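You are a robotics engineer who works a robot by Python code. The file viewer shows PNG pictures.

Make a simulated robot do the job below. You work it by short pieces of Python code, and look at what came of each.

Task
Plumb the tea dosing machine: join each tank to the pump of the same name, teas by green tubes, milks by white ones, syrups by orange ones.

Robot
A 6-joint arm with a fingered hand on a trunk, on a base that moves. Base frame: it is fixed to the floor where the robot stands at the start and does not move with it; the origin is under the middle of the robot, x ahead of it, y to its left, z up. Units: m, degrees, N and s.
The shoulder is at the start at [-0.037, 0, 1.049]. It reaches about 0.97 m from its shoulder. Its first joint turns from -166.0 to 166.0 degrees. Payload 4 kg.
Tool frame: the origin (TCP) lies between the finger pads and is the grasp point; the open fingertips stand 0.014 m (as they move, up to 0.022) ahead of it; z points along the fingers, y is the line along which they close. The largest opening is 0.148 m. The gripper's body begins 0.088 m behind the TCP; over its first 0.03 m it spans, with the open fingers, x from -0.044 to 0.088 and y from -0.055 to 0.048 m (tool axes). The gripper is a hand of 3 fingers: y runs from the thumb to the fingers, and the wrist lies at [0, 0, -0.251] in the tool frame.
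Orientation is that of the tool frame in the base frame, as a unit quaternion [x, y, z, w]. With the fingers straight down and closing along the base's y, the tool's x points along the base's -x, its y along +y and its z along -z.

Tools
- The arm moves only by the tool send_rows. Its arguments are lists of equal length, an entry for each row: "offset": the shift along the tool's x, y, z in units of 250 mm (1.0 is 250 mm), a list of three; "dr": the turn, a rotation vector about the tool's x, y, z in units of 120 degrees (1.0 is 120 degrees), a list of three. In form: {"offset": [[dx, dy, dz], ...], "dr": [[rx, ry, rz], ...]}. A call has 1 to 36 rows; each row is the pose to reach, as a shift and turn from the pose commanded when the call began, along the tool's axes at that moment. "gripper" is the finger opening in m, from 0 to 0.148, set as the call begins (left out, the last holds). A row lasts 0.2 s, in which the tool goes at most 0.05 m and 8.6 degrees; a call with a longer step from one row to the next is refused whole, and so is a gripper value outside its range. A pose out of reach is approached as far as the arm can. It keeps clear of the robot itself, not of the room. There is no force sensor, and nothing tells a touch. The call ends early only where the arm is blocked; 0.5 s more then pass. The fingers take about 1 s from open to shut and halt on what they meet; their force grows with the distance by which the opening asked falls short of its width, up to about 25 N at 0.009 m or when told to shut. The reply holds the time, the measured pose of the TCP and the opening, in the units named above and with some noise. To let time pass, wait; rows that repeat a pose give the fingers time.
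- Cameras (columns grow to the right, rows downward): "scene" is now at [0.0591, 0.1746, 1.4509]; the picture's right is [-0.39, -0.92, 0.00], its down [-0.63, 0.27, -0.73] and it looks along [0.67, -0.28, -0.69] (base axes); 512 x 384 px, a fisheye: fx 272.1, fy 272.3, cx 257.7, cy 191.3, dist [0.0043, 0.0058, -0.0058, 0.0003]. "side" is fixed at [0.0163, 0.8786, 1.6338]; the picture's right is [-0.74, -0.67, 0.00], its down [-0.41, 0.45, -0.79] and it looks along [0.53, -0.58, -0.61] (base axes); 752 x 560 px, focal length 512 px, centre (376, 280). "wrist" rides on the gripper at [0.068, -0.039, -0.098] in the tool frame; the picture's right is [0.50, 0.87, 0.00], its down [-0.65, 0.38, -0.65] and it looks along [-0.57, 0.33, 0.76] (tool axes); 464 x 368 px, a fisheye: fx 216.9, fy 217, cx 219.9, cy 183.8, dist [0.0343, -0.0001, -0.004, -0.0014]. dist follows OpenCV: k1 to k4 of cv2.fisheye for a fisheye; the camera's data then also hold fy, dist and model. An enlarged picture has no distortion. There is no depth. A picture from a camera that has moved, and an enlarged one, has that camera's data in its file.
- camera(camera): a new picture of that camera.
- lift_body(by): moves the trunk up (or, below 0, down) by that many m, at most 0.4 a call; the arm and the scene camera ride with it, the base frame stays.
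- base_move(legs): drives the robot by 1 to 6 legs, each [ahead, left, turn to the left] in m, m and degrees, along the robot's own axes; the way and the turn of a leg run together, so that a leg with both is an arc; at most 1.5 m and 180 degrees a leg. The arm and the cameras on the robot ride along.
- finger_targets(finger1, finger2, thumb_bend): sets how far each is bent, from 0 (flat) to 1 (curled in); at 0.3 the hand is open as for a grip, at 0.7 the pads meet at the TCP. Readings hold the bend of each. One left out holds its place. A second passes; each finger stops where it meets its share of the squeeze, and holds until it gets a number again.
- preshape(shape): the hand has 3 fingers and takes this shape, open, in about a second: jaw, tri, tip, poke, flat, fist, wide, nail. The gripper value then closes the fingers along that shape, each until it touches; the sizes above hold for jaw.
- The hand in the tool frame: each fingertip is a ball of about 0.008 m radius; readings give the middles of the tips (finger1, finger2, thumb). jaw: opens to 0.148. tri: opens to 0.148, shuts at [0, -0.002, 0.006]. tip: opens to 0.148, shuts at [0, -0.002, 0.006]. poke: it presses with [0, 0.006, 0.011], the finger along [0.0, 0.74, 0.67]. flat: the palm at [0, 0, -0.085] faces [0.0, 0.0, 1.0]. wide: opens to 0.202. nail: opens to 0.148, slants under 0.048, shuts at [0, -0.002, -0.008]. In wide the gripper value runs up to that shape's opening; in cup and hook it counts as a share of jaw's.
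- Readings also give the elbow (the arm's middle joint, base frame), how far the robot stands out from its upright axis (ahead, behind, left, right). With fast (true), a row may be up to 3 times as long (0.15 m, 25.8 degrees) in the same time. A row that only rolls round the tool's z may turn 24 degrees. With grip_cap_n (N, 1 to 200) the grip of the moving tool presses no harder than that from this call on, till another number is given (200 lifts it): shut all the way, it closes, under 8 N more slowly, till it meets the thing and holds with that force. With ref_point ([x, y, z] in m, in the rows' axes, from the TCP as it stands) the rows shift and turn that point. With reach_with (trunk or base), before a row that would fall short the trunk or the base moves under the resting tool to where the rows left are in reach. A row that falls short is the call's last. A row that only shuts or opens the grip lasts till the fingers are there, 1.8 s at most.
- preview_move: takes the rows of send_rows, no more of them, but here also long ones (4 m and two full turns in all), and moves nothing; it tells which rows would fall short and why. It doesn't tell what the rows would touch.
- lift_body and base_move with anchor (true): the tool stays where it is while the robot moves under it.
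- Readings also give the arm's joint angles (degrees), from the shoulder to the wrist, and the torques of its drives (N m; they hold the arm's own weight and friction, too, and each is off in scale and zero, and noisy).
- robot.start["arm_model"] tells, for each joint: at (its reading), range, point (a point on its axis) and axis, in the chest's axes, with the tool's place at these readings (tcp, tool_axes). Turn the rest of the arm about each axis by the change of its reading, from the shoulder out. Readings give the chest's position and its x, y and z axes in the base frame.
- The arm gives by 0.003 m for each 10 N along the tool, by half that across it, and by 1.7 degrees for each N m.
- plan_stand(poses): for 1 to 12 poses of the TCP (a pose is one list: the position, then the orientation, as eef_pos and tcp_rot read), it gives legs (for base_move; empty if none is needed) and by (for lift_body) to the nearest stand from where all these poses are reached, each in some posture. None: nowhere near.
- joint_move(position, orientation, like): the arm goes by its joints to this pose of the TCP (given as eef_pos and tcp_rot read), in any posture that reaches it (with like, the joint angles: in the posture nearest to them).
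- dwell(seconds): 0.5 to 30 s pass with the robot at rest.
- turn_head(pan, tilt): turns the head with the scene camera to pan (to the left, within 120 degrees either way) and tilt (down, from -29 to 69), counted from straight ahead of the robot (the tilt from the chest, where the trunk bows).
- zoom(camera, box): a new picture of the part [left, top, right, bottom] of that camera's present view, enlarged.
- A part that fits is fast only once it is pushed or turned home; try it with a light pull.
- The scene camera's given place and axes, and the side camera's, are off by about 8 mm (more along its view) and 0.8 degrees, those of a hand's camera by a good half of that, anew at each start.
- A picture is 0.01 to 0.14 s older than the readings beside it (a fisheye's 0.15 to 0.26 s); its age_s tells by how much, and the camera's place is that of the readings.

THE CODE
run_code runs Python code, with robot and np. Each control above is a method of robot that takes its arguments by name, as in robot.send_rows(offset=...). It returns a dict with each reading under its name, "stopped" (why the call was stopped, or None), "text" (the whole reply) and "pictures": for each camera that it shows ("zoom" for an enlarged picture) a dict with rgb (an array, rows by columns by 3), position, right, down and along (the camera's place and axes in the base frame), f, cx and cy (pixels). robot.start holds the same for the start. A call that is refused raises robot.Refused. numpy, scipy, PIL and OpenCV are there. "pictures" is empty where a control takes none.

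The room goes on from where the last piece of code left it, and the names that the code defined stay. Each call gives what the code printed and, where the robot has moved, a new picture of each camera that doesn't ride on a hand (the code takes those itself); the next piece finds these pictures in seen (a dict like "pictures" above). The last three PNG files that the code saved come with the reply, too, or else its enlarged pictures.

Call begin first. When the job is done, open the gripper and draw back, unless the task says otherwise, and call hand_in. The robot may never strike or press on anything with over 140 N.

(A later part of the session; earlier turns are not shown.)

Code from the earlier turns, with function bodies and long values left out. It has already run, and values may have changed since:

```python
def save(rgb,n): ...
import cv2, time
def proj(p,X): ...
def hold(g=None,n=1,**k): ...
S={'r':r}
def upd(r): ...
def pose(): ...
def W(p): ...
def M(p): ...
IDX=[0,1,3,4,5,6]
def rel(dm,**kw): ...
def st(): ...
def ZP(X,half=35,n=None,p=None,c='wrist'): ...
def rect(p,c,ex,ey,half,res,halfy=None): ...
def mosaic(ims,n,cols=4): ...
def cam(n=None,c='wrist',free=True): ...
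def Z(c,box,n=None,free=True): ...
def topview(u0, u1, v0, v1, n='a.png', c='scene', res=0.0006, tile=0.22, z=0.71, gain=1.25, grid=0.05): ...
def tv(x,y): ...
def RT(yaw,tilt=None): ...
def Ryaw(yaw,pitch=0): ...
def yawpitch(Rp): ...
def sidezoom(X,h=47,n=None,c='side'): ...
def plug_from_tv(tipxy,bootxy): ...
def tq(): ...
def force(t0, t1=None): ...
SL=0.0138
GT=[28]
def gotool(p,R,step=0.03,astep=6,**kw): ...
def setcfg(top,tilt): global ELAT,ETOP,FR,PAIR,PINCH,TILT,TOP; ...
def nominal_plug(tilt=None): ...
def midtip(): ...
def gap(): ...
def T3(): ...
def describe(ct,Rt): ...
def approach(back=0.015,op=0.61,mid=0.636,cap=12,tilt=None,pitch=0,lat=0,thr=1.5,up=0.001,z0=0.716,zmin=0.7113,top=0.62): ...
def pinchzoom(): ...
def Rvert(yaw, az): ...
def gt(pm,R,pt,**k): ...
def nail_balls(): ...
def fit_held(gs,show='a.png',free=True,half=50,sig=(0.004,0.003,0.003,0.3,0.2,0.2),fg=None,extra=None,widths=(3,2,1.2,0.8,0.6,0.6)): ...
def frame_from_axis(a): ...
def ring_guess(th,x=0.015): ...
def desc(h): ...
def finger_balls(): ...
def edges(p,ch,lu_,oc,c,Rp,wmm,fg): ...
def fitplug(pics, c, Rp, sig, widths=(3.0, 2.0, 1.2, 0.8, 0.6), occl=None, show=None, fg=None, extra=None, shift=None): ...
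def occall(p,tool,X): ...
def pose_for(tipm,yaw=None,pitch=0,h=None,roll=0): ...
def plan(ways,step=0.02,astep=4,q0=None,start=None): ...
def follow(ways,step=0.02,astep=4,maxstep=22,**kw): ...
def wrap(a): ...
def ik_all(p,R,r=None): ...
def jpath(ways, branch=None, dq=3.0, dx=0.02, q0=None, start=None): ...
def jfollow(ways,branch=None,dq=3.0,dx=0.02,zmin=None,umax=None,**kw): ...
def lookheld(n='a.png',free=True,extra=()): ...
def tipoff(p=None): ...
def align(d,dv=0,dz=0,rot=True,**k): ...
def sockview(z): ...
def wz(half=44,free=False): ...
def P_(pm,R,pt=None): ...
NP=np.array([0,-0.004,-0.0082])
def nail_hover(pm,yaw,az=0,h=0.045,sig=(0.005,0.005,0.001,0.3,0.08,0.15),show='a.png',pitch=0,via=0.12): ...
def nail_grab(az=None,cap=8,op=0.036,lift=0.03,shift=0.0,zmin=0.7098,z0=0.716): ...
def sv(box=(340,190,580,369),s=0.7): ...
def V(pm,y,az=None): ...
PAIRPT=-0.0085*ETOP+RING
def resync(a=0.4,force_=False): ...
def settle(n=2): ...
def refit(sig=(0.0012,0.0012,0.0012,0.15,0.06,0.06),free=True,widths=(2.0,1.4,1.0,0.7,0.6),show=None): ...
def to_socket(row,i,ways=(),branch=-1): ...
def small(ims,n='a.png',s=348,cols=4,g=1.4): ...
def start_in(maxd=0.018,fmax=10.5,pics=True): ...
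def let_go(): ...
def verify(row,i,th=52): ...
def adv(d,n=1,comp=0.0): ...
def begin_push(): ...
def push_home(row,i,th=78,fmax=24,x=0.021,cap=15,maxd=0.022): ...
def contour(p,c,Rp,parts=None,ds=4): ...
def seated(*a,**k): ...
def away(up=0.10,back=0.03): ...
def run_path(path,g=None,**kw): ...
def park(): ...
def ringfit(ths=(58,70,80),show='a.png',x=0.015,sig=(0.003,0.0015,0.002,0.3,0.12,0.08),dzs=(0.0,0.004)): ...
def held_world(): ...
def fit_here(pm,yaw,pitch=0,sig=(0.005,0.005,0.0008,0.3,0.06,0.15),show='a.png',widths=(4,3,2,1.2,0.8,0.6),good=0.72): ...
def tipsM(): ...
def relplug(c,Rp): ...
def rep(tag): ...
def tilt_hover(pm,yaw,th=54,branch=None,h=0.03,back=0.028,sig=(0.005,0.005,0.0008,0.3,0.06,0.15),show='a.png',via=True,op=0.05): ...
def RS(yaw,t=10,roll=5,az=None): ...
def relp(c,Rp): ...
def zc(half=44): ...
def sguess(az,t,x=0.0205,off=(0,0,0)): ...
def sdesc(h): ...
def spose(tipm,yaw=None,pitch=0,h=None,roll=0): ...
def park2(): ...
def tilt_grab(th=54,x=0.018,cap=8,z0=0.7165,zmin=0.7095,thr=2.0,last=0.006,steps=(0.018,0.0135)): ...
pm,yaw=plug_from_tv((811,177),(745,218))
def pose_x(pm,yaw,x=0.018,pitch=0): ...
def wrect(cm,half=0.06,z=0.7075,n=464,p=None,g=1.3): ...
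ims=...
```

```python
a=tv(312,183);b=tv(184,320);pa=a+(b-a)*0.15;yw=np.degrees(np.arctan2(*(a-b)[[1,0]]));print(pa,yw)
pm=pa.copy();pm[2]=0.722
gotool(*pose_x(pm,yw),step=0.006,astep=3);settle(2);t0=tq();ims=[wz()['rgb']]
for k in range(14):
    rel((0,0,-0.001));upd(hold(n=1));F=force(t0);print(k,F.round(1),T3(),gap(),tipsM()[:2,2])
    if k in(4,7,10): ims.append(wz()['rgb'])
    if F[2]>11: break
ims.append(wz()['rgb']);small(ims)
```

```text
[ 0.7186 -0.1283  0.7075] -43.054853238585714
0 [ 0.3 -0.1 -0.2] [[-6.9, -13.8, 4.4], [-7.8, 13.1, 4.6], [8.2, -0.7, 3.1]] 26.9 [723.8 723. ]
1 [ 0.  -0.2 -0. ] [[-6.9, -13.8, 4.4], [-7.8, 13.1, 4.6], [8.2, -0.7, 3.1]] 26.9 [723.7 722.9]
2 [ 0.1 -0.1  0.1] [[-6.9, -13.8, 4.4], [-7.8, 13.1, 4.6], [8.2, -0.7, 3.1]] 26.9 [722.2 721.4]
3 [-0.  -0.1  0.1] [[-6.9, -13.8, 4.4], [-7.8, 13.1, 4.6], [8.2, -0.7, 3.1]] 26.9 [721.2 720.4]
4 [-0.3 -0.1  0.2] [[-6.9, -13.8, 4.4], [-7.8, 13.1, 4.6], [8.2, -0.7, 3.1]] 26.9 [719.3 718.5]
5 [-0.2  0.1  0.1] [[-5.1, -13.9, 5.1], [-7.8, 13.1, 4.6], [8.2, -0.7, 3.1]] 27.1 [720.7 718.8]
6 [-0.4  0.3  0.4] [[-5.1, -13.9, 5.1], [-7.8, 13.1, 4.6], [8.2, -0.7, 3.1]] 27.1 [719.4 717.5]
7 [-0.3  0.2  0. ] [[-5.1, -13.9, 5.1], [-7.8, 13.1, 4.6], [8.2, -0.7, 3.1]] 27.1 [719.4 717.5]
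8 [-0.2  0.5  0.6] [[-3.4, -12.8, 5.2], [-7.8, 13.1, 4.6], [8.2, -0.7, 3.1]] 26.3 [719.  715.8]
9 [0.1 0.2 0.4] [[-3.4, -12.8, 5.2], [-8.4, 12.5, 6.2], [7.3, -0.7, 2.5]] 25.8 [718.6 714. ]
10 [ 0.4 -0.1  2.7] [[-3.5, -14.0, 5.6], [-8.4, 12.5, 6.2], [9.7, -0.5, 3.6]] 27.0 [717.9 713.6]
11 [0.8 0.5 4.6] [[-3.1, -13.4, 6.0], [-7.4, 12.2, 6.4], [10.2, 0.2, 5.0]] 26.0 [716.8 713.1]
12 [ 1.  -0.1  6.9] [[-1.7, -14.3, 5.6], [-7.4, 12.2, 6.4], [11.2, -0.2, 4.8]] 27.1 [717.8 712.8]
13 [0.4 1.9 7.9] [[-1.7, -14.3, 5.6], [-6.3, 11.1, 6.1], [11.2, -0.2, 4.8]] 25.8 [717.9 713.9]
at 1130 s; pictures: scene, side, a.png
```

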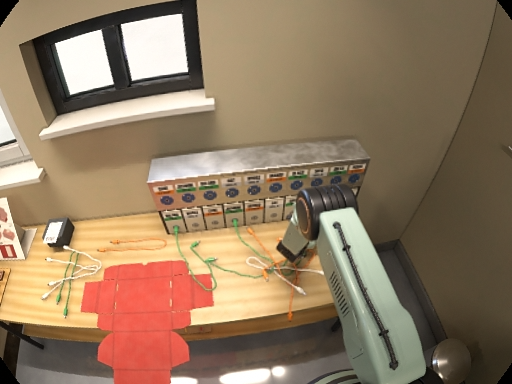

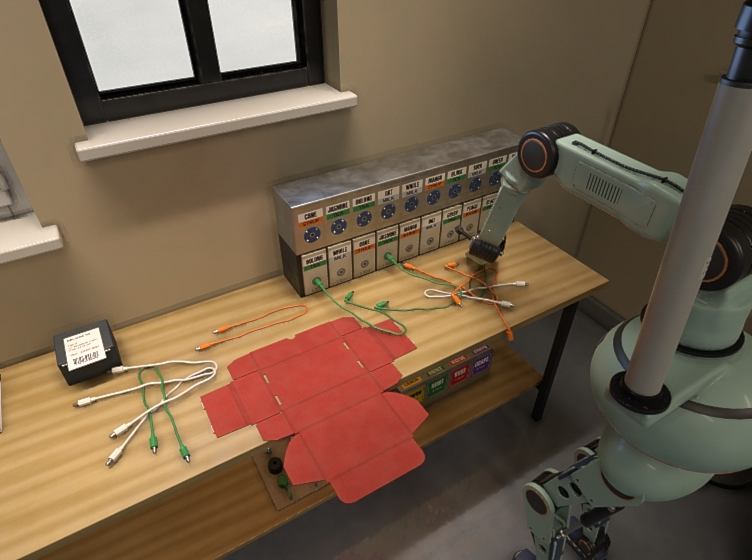

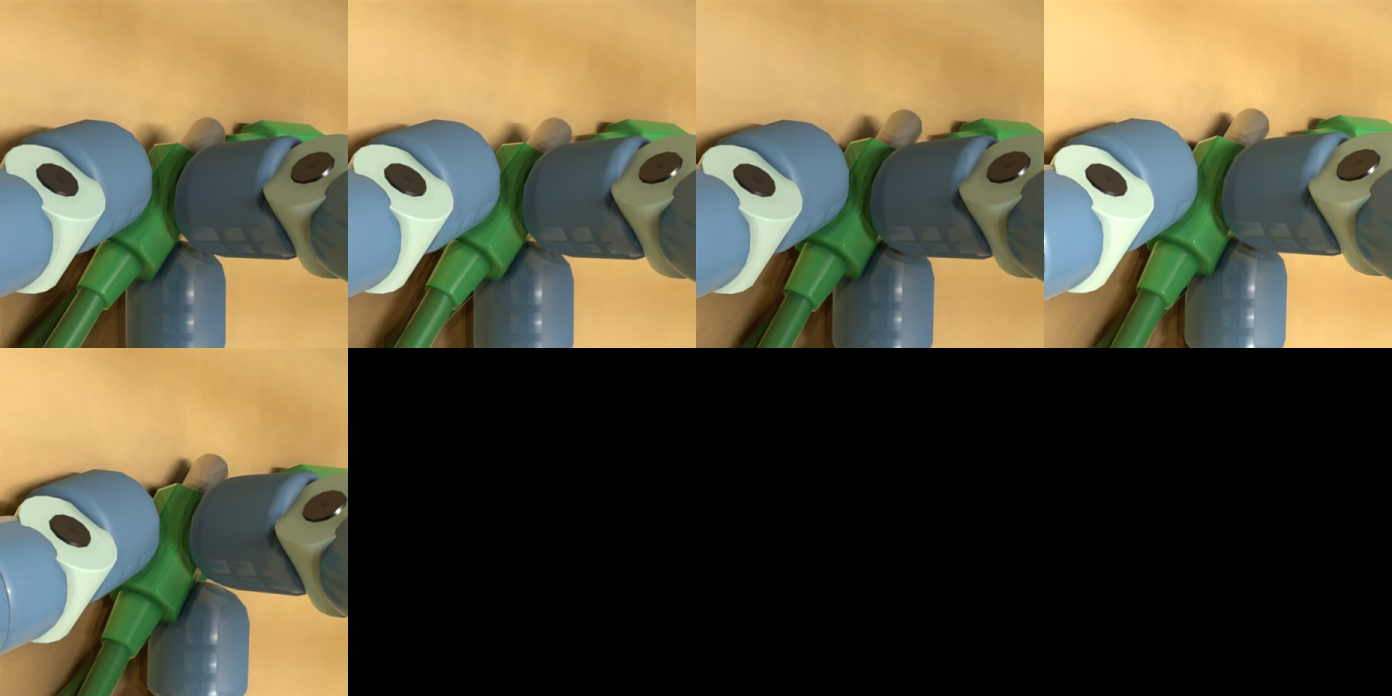

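```python
upd(hold(0.0,n=3,grip_cap_n=14));upd(hold(n=2));print(force(t0).round(1),T3(),gap(),S['r']['width']);ims=[wz()['rgb']]
rel((0,0,0.008),step=0.002);upd(hold(n=3));print(T3(),gap(),S['r']['width']);rel((0,0,0.008),step=0.004)
h=ringfit(ths=(56,68),dzs=(0.001,-0.003),show=None);small(ims+S['ims'],s=464,g=1.0)
```

```text
[-0.4  1.3  7.8] [[-1.9, -13.8, 4.7], [-5.7, 10.1, 5.4], [8.2, 0.2, 3.6]] 24.2 0.0088
[[-0.3, -9.4, 5.9], [-4.5, 6.4, 6.0], [4.9, 0.7, 5.2]] 16.4 0.0004
eff tilt 43.6 side -5.5 tip [14.9 12.  28. ] fingers [[-15.1, -7.0, 2.9], [-19.1, 6.2, -0.3], [-12.3, 1.2, 6.8]] {'x': [-0.7, 0.1, -3.6, -8.9, -11.9, -6.5], 'inl': 23, 'n': 79, 'mad': 0.159} 0.0004
at 1135 s; pictures: scene, side, a.png
```

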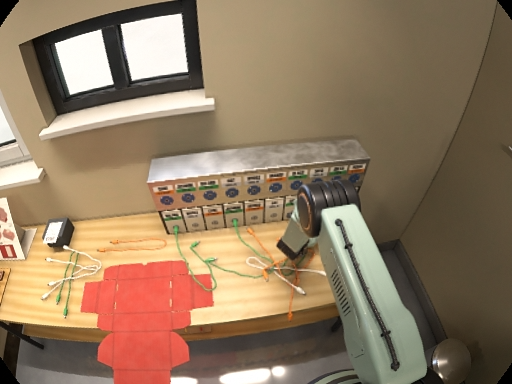

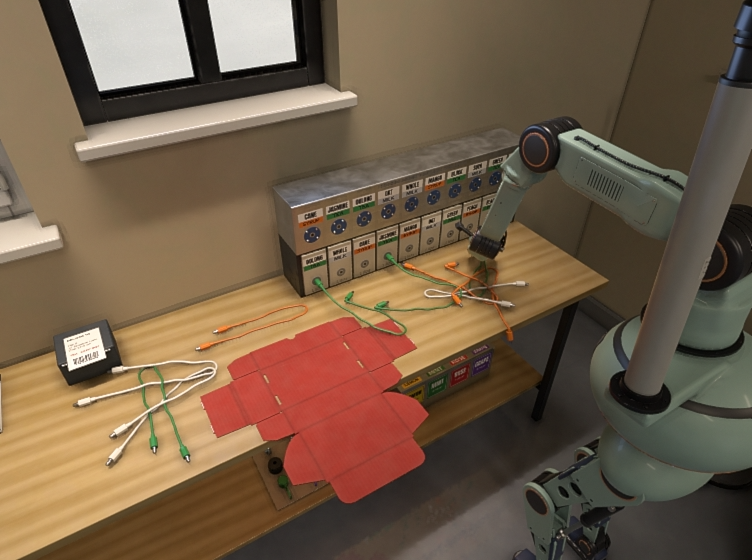

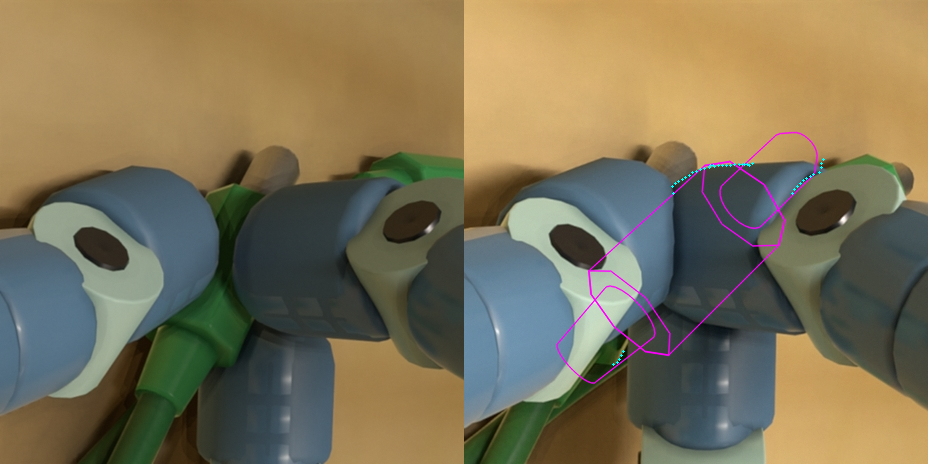

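```python
rel((0,0,0.04),step=0.01);jfollow([P_((0.62,-0.05,0.88),RT(0,25))],1,dq=3.5,dx=0.03);upd(robot.preshape(shape='nail'));ims=[]
for w in(0.046,0.03,0.02,0.013,0.005):
    upd(hold(w,n=3,grip_cap_n=8));upd(hold(n=2));print(w,S['r']['width'],T3(),S['r']['bend'])
    if w in(0.03,0.013):
        ims.append(sidezoom(pose()[0]+[0,0,0.01],24)['rgb'][48:512,144:608]);ims.append(cv2.resize(ZP(pose()[0],70)['rgb'],(585,464))[:,60:524])
mosaic(ims,'a.png',2)
```

```text
0.046 0.0474 [[-15.5, -27.1, -8.6], [-15.8, 26.6, -7.9], [30.7, -0.2, -7.6]] [0.61, 0.61, 0.5]
0.03 0.0299 [[-11.7, -19.2, -8.2], [-11.5, 20.0, -8.7], [22.5, 0.5, -7.7]] [0.67, 0.67, 0.55]
0.02 0.0197 [[-9.3, -16.0, -8.5], [-9.0, 15.7, -9.0], [17.9, -0.3, -8.5]] [0.7, 0.7, 0.58]
0.013 0.0122 [[-8.3, -12.5, -7.7], [-7.0, 11.5, -8.3], [14.4, 0.6, -8.0]] [0.72, 0.72, 0.6]
0.005 0.0044 [[-5.5, -8.9, -8.1], [-5.3, 10.0, -8.3], [10.2, 0.7, -8.2]] [0.73, 0.73, 0.62]
at 1151 s; pictures: scene, side, a.png
```

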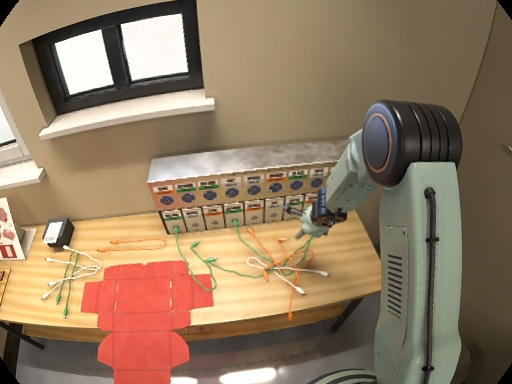

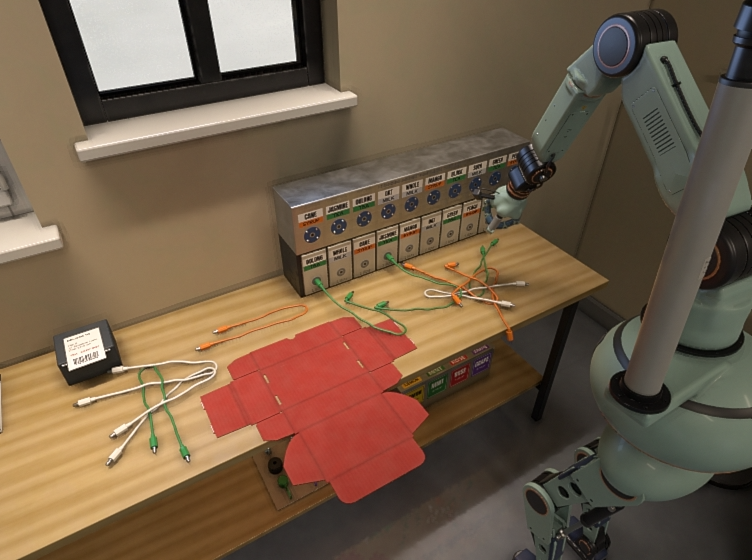

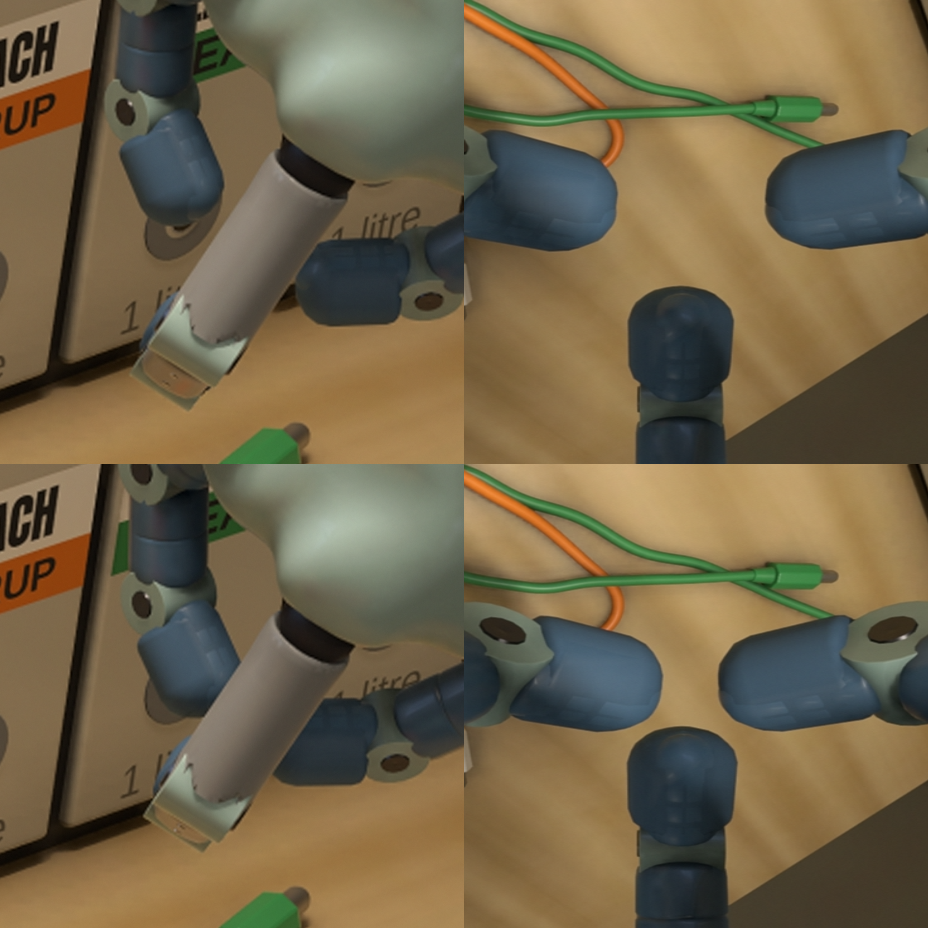

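```python
NPP=-0.008*ETOP+np.array([0,0,-0.0082])
pm=np.array([0.5365,-0.115,0.712]);yaw=-119;th=22
upd(hold(0.046,n=2));R=RT(yaw,th);jfollow([P_(pm+[0,0,0.12],R,NPP),P_(pm+[0,0,0.035],R,NPP)],1,dq=3.8,dx=0.03);settle();st();fit_here(pm,yaw,show='a.png');
```

```text
t 1163.1 M [ 0.5304 -0.1245  0.7421] q [4.7, 60.7, 0.0, 92.8, -33.8, 36.3, -155.6] w 0.0474 err [-0.63 -0.22 -0.18] [ 0.21  0.14 -0.11]
plug [ 0.5358 -0.1141  0.7133] [-125.1   -4.4] {'x': [-0.4, -1.0, 1.3, -4.7, 4.7, -5.9], 'inl': 145, 'n': 159, 'mad': 0.112}
at 1163 s; pictures: scene, side, a.png
```

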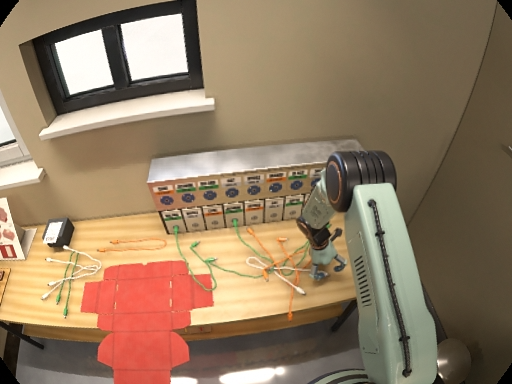

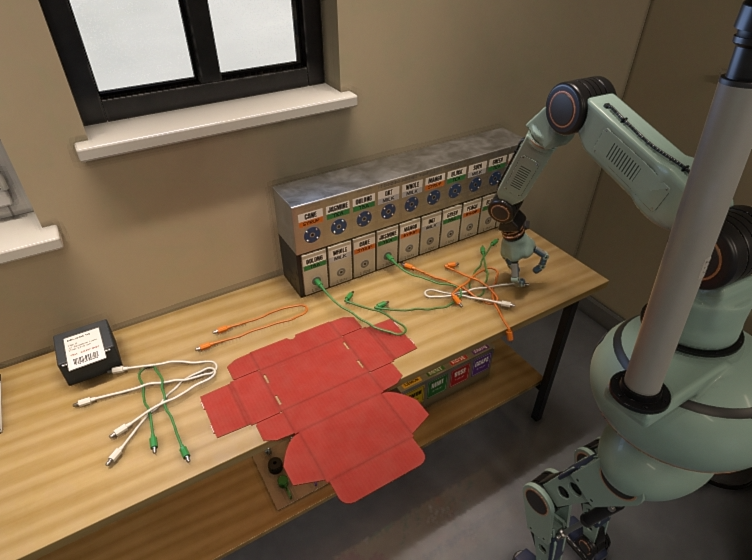

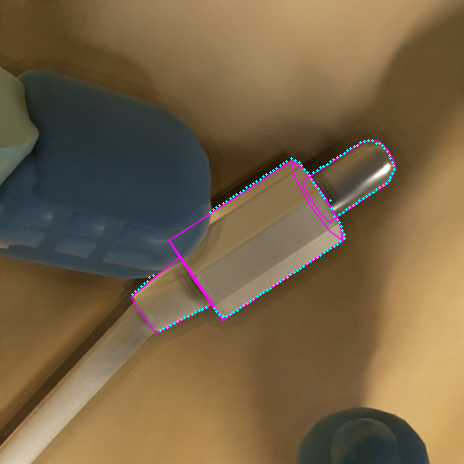

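```python
c,Rp=S['tp'];yaw=yawpitch(Rp)[0];R=RT(yaw,th);pm=M(c-0.0205*Rp[:,0]);pm[2]=0.73
def zn(half=50):
    p=cam(free=False);pp,RR=p['tool'];uv=proj(p,pp+RR@np.array([0,0,-0.002]));S['p']=p;return Z('wrist',[uv[0]-half*1.26,uv[1]-half,uv[0]+half*1.26,uv[1]+half],free=False)
upd(hold(0.028,n=2,grip_cap_n=6));gt(pm,R,NPP,step=0.008,astep=4);pm[2]=0.724;gt(pm,R,NPP,step=0.004);upd(hold(n=2));t0=tq();ims=[]
for z in np.arange(0.723,0.7095,-0.001):
    pm[2]=z;gt(pm,R,NPP);upd(hold(n=1));F=force(t0)
    if F[2]>2: break
print(z,F.round(1),relplug(c,Rp),gap());ims.append(zn()['rgb'])
for w in(0.022,0.017,0.0):
    upd(hold(w,n=2));upd(hold(n=1))
    for k in range(4 if w else 0):
        if force(t0)[2]>2: break
        rel((0,0,-0.0006));upd(hold(n=1))
    print(w,force(t0).round(1),relplug(c,Rp),gap(),S['r']['width']);ims.append(zn()['rgb'])
for k in range(3):
    rel((0,0,0.004),step=0.002);upd(hold(n=2));print(T3(),gap(),S['r']['width']);ims.append(zn()['rgb'])
ims.append(sidezoom(pose()[0],24)['rgb'][48:512,144:608]);small(ims)
```

```text
0.713 [-0.3  0.1  3. ] [[-24.2, -19.3, 0.9], [-24.7, 18.3, 1.1], [5.6, -0.1, 13.2]] 37.6
0.022 [0.2 0.  2.6] [[-22.8, -15.6, 1.7], [-23.3, 15.8, 1.8], [1.1, -0.2, 13.0]] 31.4 0.0211
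0.017 [-0.6 -1.1  3.3] [[-20.9, -12.8, 2.5], [-22.4, 13.3, 3.2], [0.0, 0.3, 11.9]] 26.2 0.0174
0.0 [-0.6 -0.8  3.4] [[-20.9, -12.8, 2.4], [-22.4, 13.4, 2.9], [0.4, -0.0, 12.2]] 26.2 0.0175
[[-6.7, -12.8, -8.2], [-8.0, 13.4, -9.5], [15.2, -1.1, -10.4]] 26.2 0.0175
[[-6.7, -12.8, -8.2], [-8.0, 13.4, -9.5], [15.2, -1.1, -10.4]] 26.2 0.0175
[[-6.7, -12.8, -8.2], [-8.0, 13.4, -9.5], [14.5, -1.1, -10.2]] 26.2 0.0174
at 1184 s; pictures: scene, side, a.png
```

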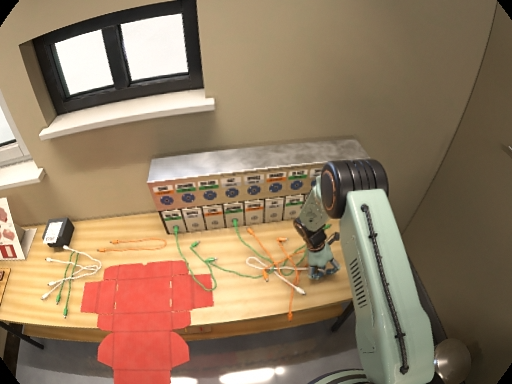

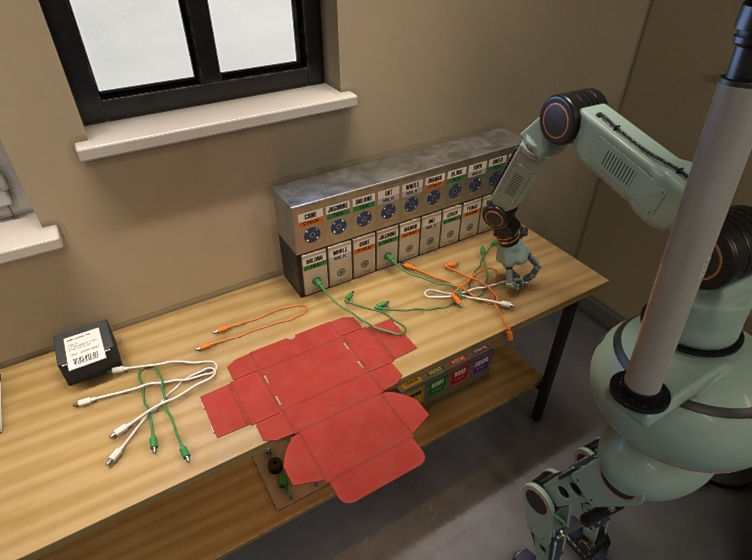

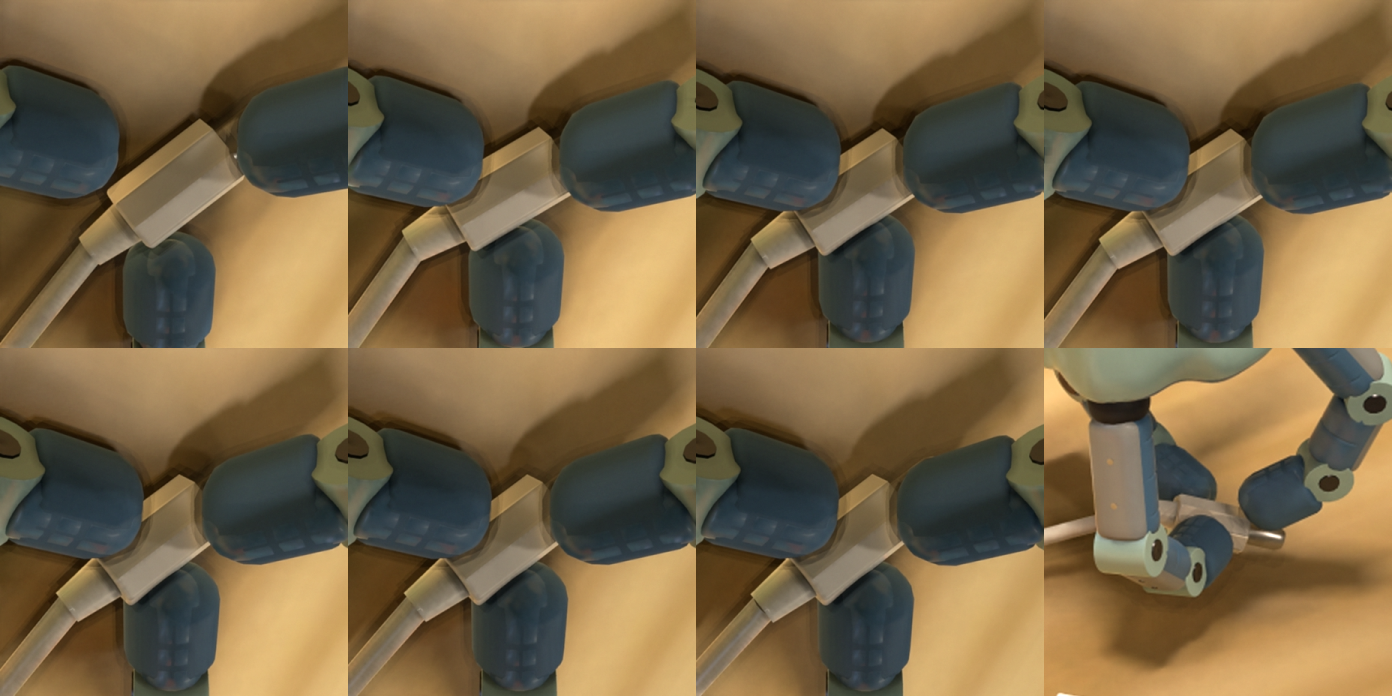

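```python
rel((0,0,-0.0105),step=0.003);upd(hold(0.024,n=2));upd(hold(0.04,n=2));rel((0,0,0.025),step=0.008);upd(hold(0.046,n=1))
pm=M(c-0.014*Rp[:,0]);pm[2]=0.712;th=50;d=M(Ryaw(yaw)[:,0]);R=RT(yaw,th)
jfollow([P_(pm+[0,0,0.03]-0.008*d,R,NPP)],1,dq=3,dx=0.02);settle();st();fit_here(pm,yaw,show=None);ims=S['ims']
c,Rp=S['tp'];yaw=yawpitch(Rp)[0];R=RT(yaw,th);pm=M(c-0.0195*Rp[:,0]);pm[2]=0.73
upd(hold(0.028,n=2,grip_cap_n=8));gt(pm,R,NPP,step=0.008,astep=4);pm[2]=0.724;gt(pm,R,NPP,step=0.004);upd(hold(0.024,n=3));t0=tq()
for z in np.arange(0.723,0.7095,-0.001):
    pm[2]=z;gt(pm,R,NPP);upd(hold(n=1));F=force(t0)
    if F[2]>2: break
print(z,F.round(1),relplug(c,Rp),gap());ims.append(zn()['rgb']);ims.append(sidezoom(pose()[0],24)['rgb'][48:512,144:608]);small(ims,s=464)
```

```text
t 1191.5 M [ 0.5351 -0.1157  0.7447] q [-3.8, 76.6, 0.0, 67.4, -38.7, 73.0, -144.9] w 0.0475 err [1.28 1.21 1.84] [-0.06  0.21 -0.33]
plug [ 0.538  -0.1118  0.7127] [-132.4   -3.5] {'x': [-3.1, 0.5, 0.7, -5.5, 3.8, -7.1], 'inl': 113, 'n': 138, 'mad': 0.096}
0.718 [ 0.1 -0.5  2.1] [[-21.2, -16.1, 6.0], [-20.7, 17.1, 5.9], [-2.6, 0.6, 29.3]] 33.2
at 1200 s; pictures: scene, side, a.png
```

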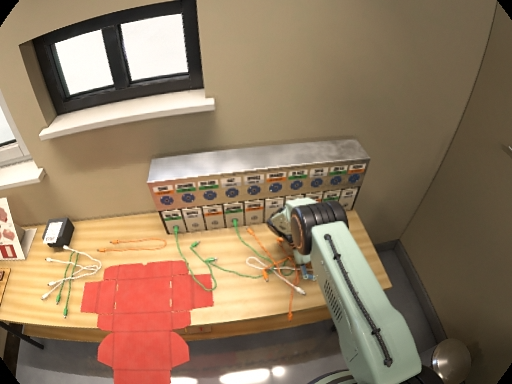

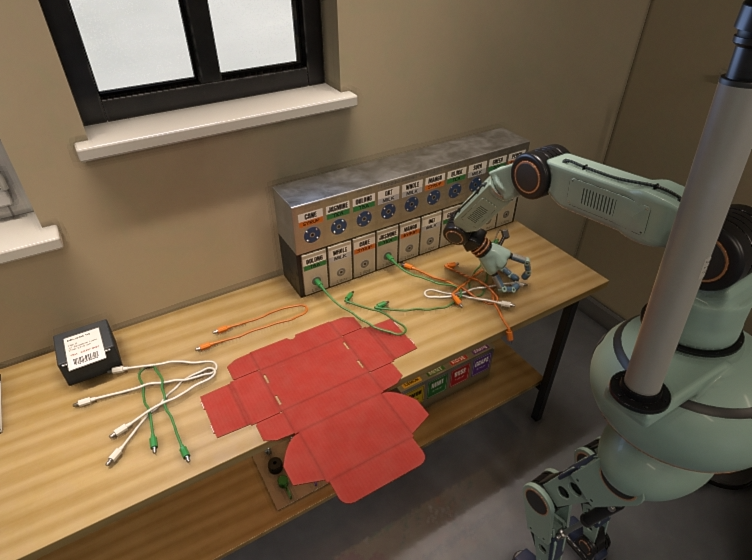

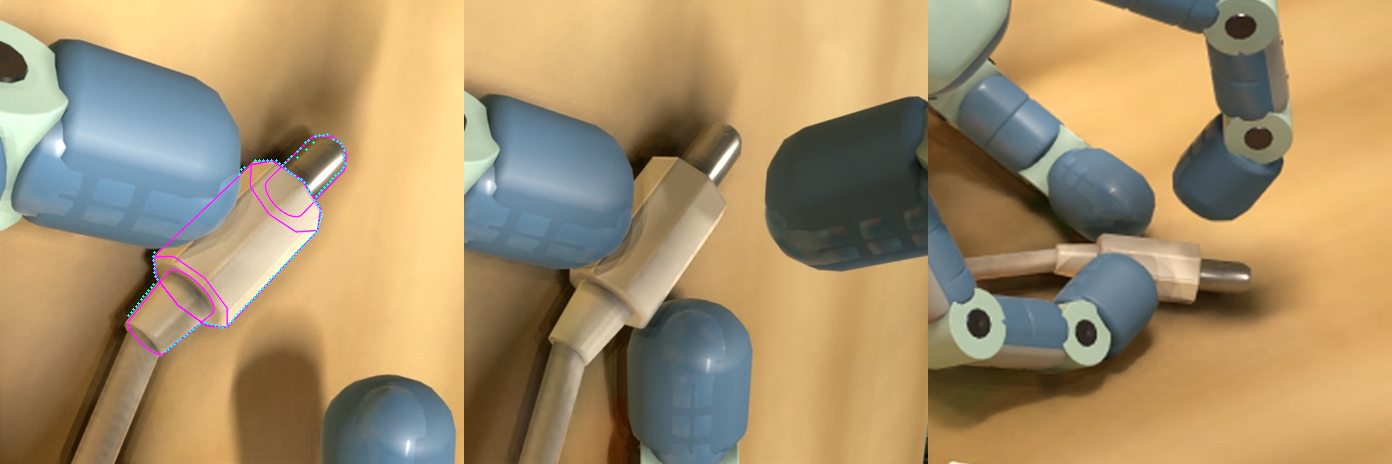

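```python
upd(hold(0.036,n=2));rel((0,0,0.04),step=0.01);upd(robot.preshape(shape='jaw'))
pm=M(c-0.014*Rp[:,0]);pm[2]=0.712
tilt_hover(pm,yaw,th=38,branch=1,via=False,show=None);ims=S['ims']
S['h']=(PAIRPT+0.018*nominal_plug(38)[1][:,0],nominal_plug(38)[1])
tilt_grab(th=38,x=0.0205,cap=10,steps=(0.018,),last=0.0);ims.append(wz()['rgb'])
for k in range(2):
    rel((0,0,0.005),step=0.002);upd(hold(n=3));print(T3(),gap(),S['r']['width'])
h=ringfit(ths=(38,48),x=0.017,dzs=(0.0015,0.004),show=None);ims+=S['ims'];ims.append(sidezoom(pose()[0],24)['rgb'][48:512,144:608]);small(ims)
```

```text
plug [ 0.5393 -0.1122  0.7141] [-133.1   -4.3] {'x': [-0.6, 1.9, 1.5, 16.6, 3.4, -2.8], 'inl': 117, 'n': 146, 'mad': 0.138}
[(0.7144, 0.1), (0.7136, 1.4), (0.7128, 5.1), (0.018, 0.7122, 2.0)] shut [-0.  -0.4  2.3] 0.018 [[-20.4, -13.5, 4.0], [-21.0, 10.9, 3.4], [-9.5, -0.5, 16.2]] 24.4
[[-6.9, -14.5, 5.7], [-7.8, 12.6, 4.8], [11.4, -1.6, 3.6]] 27.1 0.0185
[[-6.9, -14.5, 5.7], [-7.8, 12.6, 4.8], [12.0, 0.5, 2.5]] 27.1 0.0186
eff tilt 43.6 side 0.1 tip [13.8  8.4 32.3] fingers [[-21.2, -14.1, 3.4], [-22.5, 13.0, 3.4], [-9.7, 0.9, 18.7]] {'x': [1.5, 0.5, -2.6, -2.6, 5.6, 0.2], 'inl': 80, 'n': 105, 'mad': 0.167} 0.0186
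at 1225 s; pictures: scene, side, a.png
```

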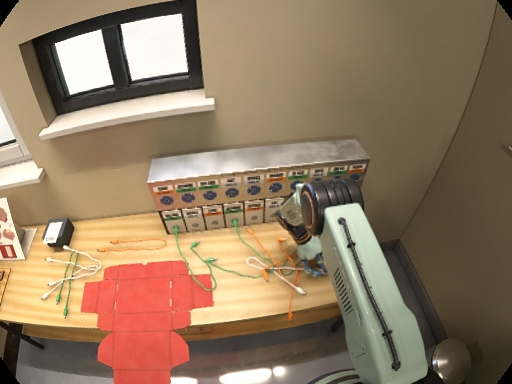

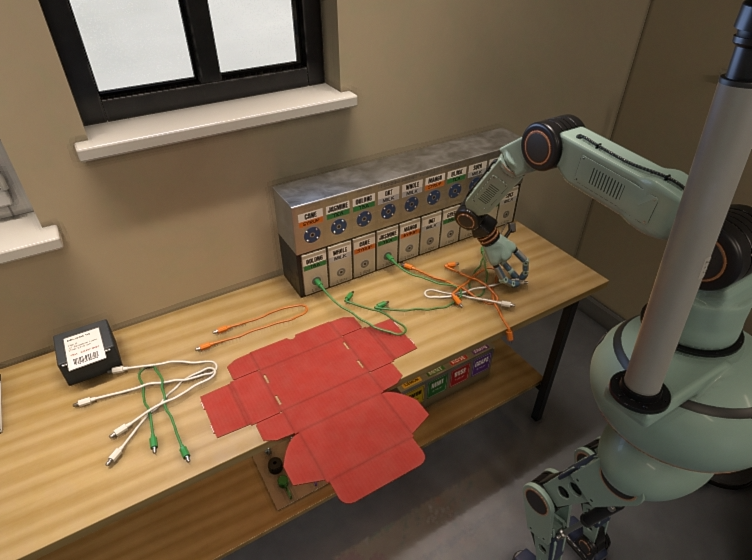

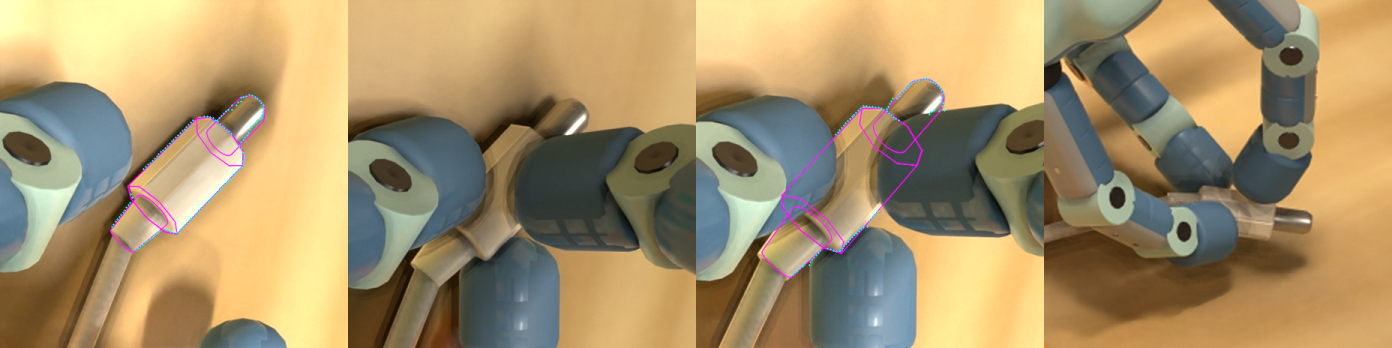

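```python
ims=[]
for pm_,yw in [((0.54,-0.16,0.735),-115),((0.55,-0.21,0.745),-100),((0.56,-0.27,0.755),-90)]:
    jfollow([pose_x(pm_,yw)],1,dq=2,dx=0.01);upd(hold(n=2));refit(sig=(0.002,0.002,0.002,0.2,0.1,0.1),widths=(3,2,1.2,0.8,0.6));ims+=S['ims'];print(T3(),S['r']['width'])
    if gap()<21: break
small(ims)
```

```text
refit eff tilt 43.7 side 0.2 tip [13.3  8.6 32.8] fingers [[-21.4, -13.6, 3.9], [-22.6, 13.5, 3.9], [-9.9, 1.3, 19.2]] 66 99 0.057 27.1
[[-6.9, -14.5, 5.7], [-7.8, 12.6, 4.8], [12.0, 0.5, 2.5]] 0.0186
refit eff tilt 43.5 side 0.1 tip [13.2  8.6 32.8] fingers [[-21.2, -13.6, 4.1], [-22.5, 13.4, 4.1], [-9.7, 1.3, 19.4]] 59 85 0.061 27.1
[[-6.9, -14.5, 5.7], [-7.8, 12.6, 4.8], [12.0, 0.5, 2.5]] 0.0186
refit eff tilt 43.9 side -3.3 tip [11.6  9.4 32.6] fingers [[-21.3, -13.3, 3.7], [-22.6, 12.8, 4.3], [-9.2, 1.5, 19.7]] 65 78 0.05 26.2
[[-8.4, -13.6, 5.1], [-7.8, 12.6, 4.8], [12.0, 0.5, 2.5]] 0.0186
at 1233 s; pictures: scene, side, a.png
```

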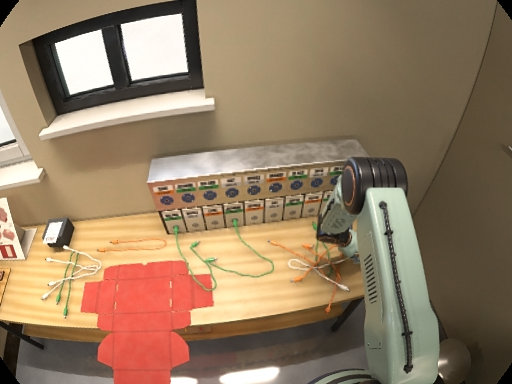

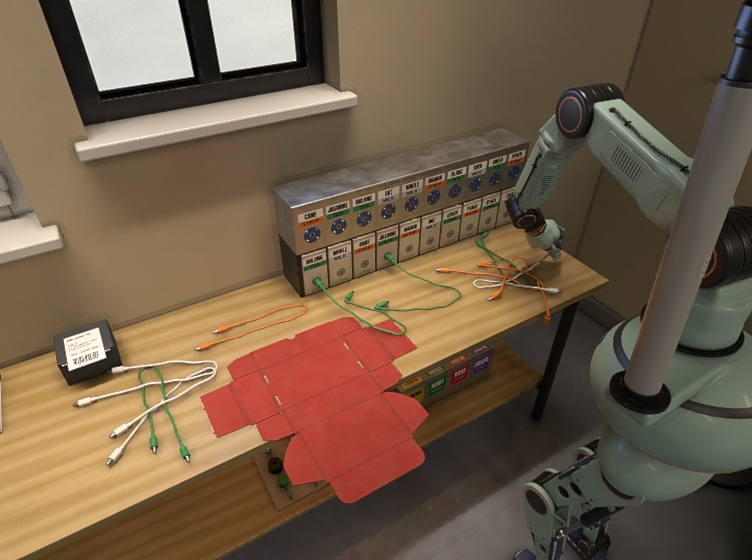

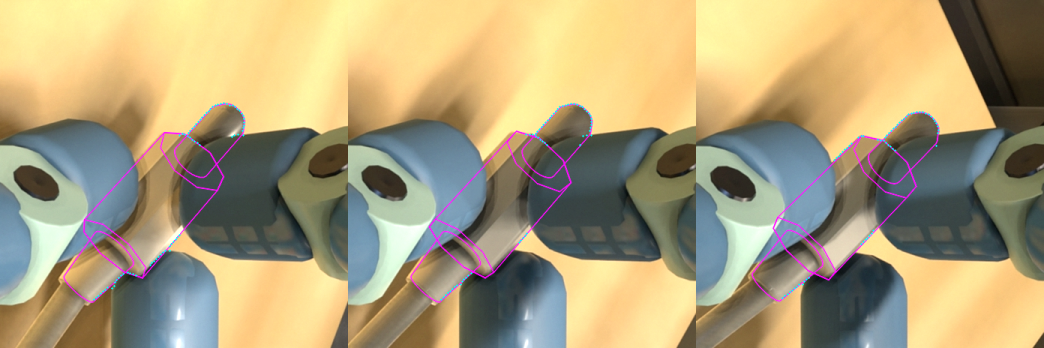

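```python
ims=[]
for pm_,yw,pt in [((0.60,-0.20,0.83),-70,15),((0.63,-0.13,0.93),-50,25),((0.64,-0.10,1.03),-40,30)]:
    jfollow([pose_x(pm_,yw,pitch=pt)],None,dq=2,dx=0.012);upd(hold(n=2));print(T3(),gap());ims.append(sv((380,130,620,350),0.62))
    if gap()<21: break
refit(sig=(0.002,0.002,0.002,0.2,0.1,0.1),widths=(3,2,1.2,0.8,0.6));st()
save(np.hstack(ims),'a.png')
```

```text
[[-5.6, -13.9, 5.0], [-7.8, 12.6, 4.8], [12.0, 0.5, 2.5]] 26.5
[[-4.6, -6.8, 6.3], [-4.0, 6.6, 7.4], [7.3, 0.4, 6.9]] 13.4
refit eff tilt 45.1 side -10.5 tip [ 7.7 11.  32.5] fingers [[-15.9, -6.7, 6.6], [-17.1, 6.7, 6.2], [-8.5, 2.0, 14.6]] 8 37 0.383 13.4
t 1241.2 M [ 0.6259 -0.123   0.9409] q [-6.9, 46.5, 0.0, 118.9, -121.6, 63.9, -131.0] w 0.0 err [ 0.01  1.36 -0.41] [-0.1   0.12 -0.2 ]
at 1241 s; pictures: scene, side, a.png
```

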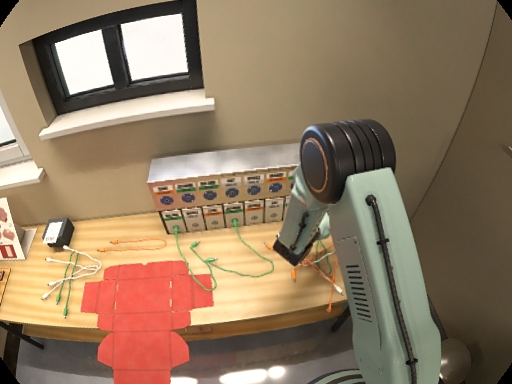

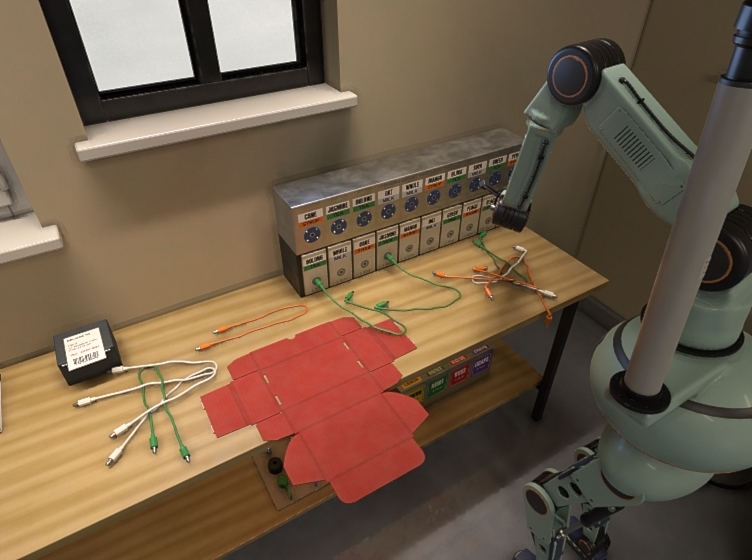

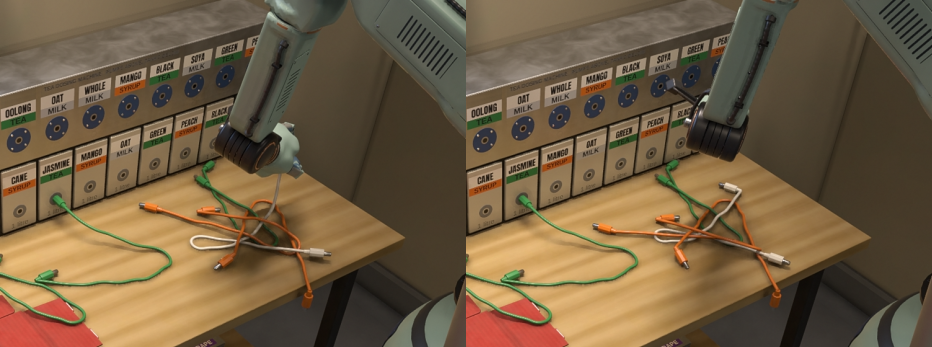

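```python
upd(hold(0.04));jfollow([P_((0.55,-0.2,1.05),RT(0,30))],None,dq=3.8,dx=0.035);park2();topview(0.36,0.83,-0.38,0.20,res=0.0006);st()
```

```text
t 1256.3 M [ 0.4502 -0.3285  1.0582] q [42.8, 21.7, 0.0, 101.5, 8.5, 49.8, 12.3] w 0.0401 err [0.42 0.91 1.33] [-0.07  0.05 -0.12]
at 1256 s; pictures: scene, side, a.png
```

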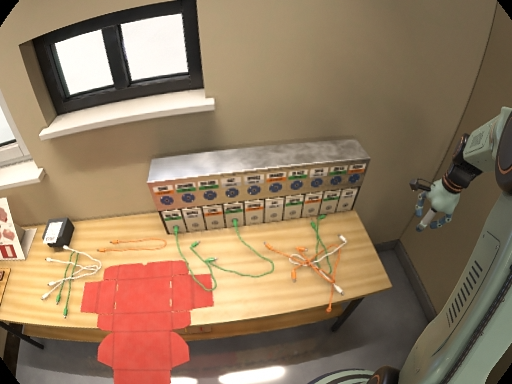

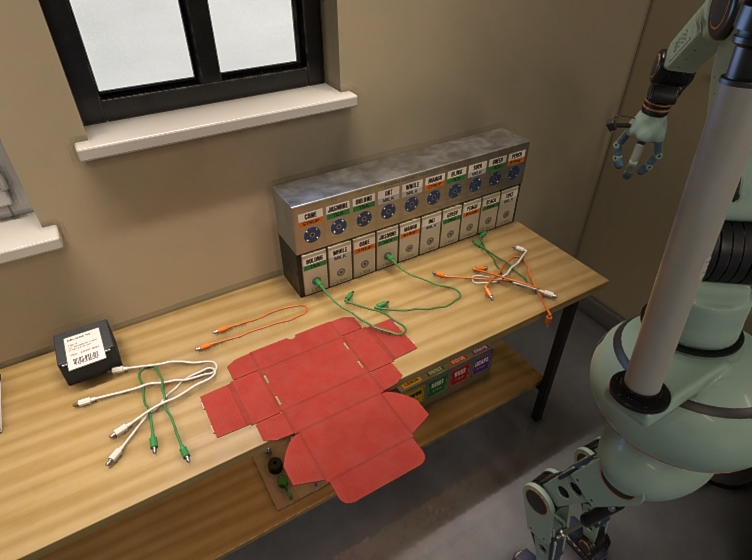

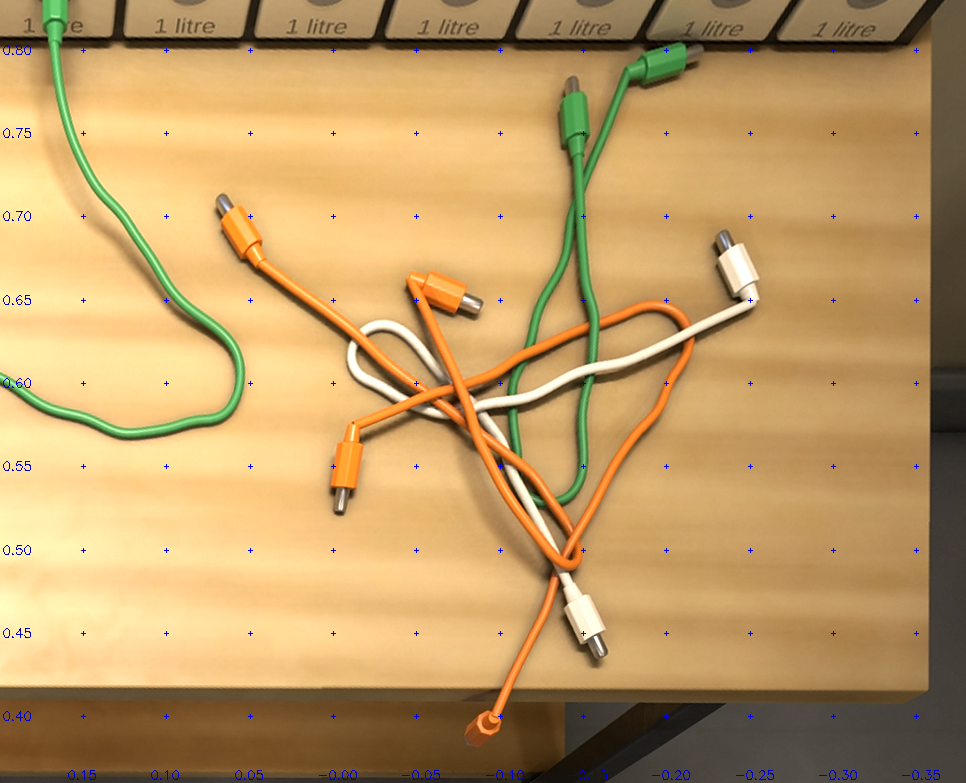

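```python
pm,yaw=plug_from_tv((482,307),(408,279));print(pm,yaw)
for az in(0,180): print(az,[np.round(q[IDX]).tolist() for q in ik_all(*P_(pm,Rvert(yaw,az),NP))])
nail_hover(pm,yaw,az=180);st()
```

```text
[ 0.6558 -0.0628  0.712 ] -110.7255588655606
0 [[6.0, 71.0, 71.0, 1.0, 34.0, -166.0]]
180 [[6.0, 71.0, 69.0, 1.0, 35.0, 14.0]]
plug [ 0.6538 -0.0646  0.712 ] [-111.9   -1.8] {'x': [0.2, -1.2, 0.0, 12.2, 1.6, -1.3], 'inl': 136, 'n': 165, 'mad': 0.097}
t 1265.0 M [ 0.6596 -0.0629  0.7486] q [6.0, 65.2, 0.0, 73.2, 0.9, 36.8, 14.1] w 0.0476 err [ 0.06  1.3  -0.2 ] [ 0.08  0.08 -0.11]
at 1265 s; pictures: scene, side, a.png
```

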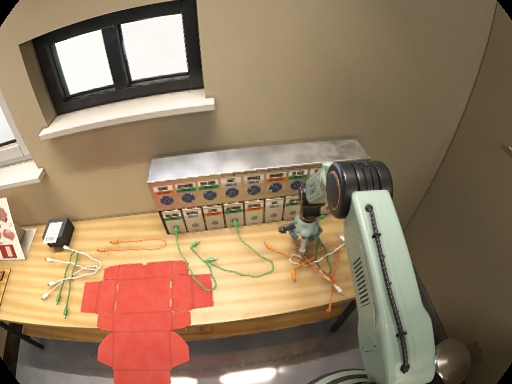

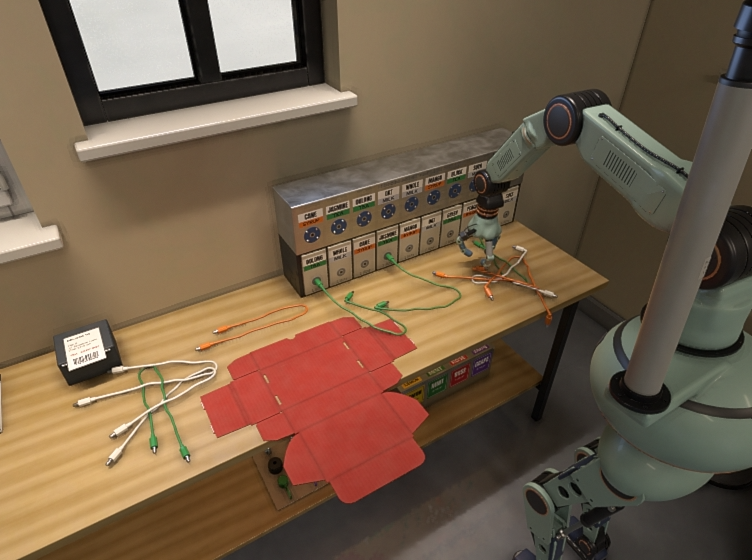

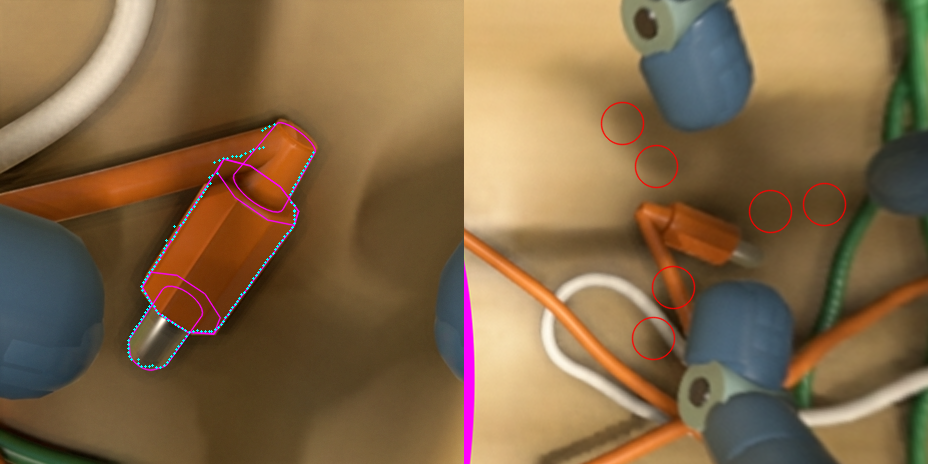

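```python
rel((0,0,0.05),step=0.02)
pm,yaw=plug_from_tv((221,196),(262,263));print(pm,yaw)
nail_hover(pm,yaw,az=0,show=None);ims=S['ims']
if S['info']['inl']>80:
    w=nail_grab(cap=10);ims+=S['ims'];mosaic([cv2.resize(i,(464,464)) for i in ims],'b.png')
    if w>0.008:
        sims=[]
        for pm_ in [(0.66,0.03,0.86),(0.62,0.0,0.98),(0.60,0.0,1.10)]:
            jfollow([V(pm_,yaw)],1,dq=2,dx=0.015);upd(hold(n=2));print(S['r']['width']);sims.append(sv((380,110,620,350),0.62))
        save(np.hstack(sims),'a.png')
```

```text
[0.6885 0.0528 0.712 ] 31.464143630865728
plug [0.6891 0.0551 0.7116] [33.2  3.6] {'x': [-0.4, 1.6, -0.5, -10.5, -3.7, 1.4], 'inl': 153, 'n': 160, 'mad': 0.062}
[(0.7128, 0.2), (0.712, 2.0)] width 0.0172 0.0154 [[-4.4, -8.6, -9.6], [-8.5, 16.0, -8.2], [13.8, 0.7, -9.1]]
0.0152
0.0151
0.0151
at 1293 s; pictures: scene, side, b.png, a.png
```

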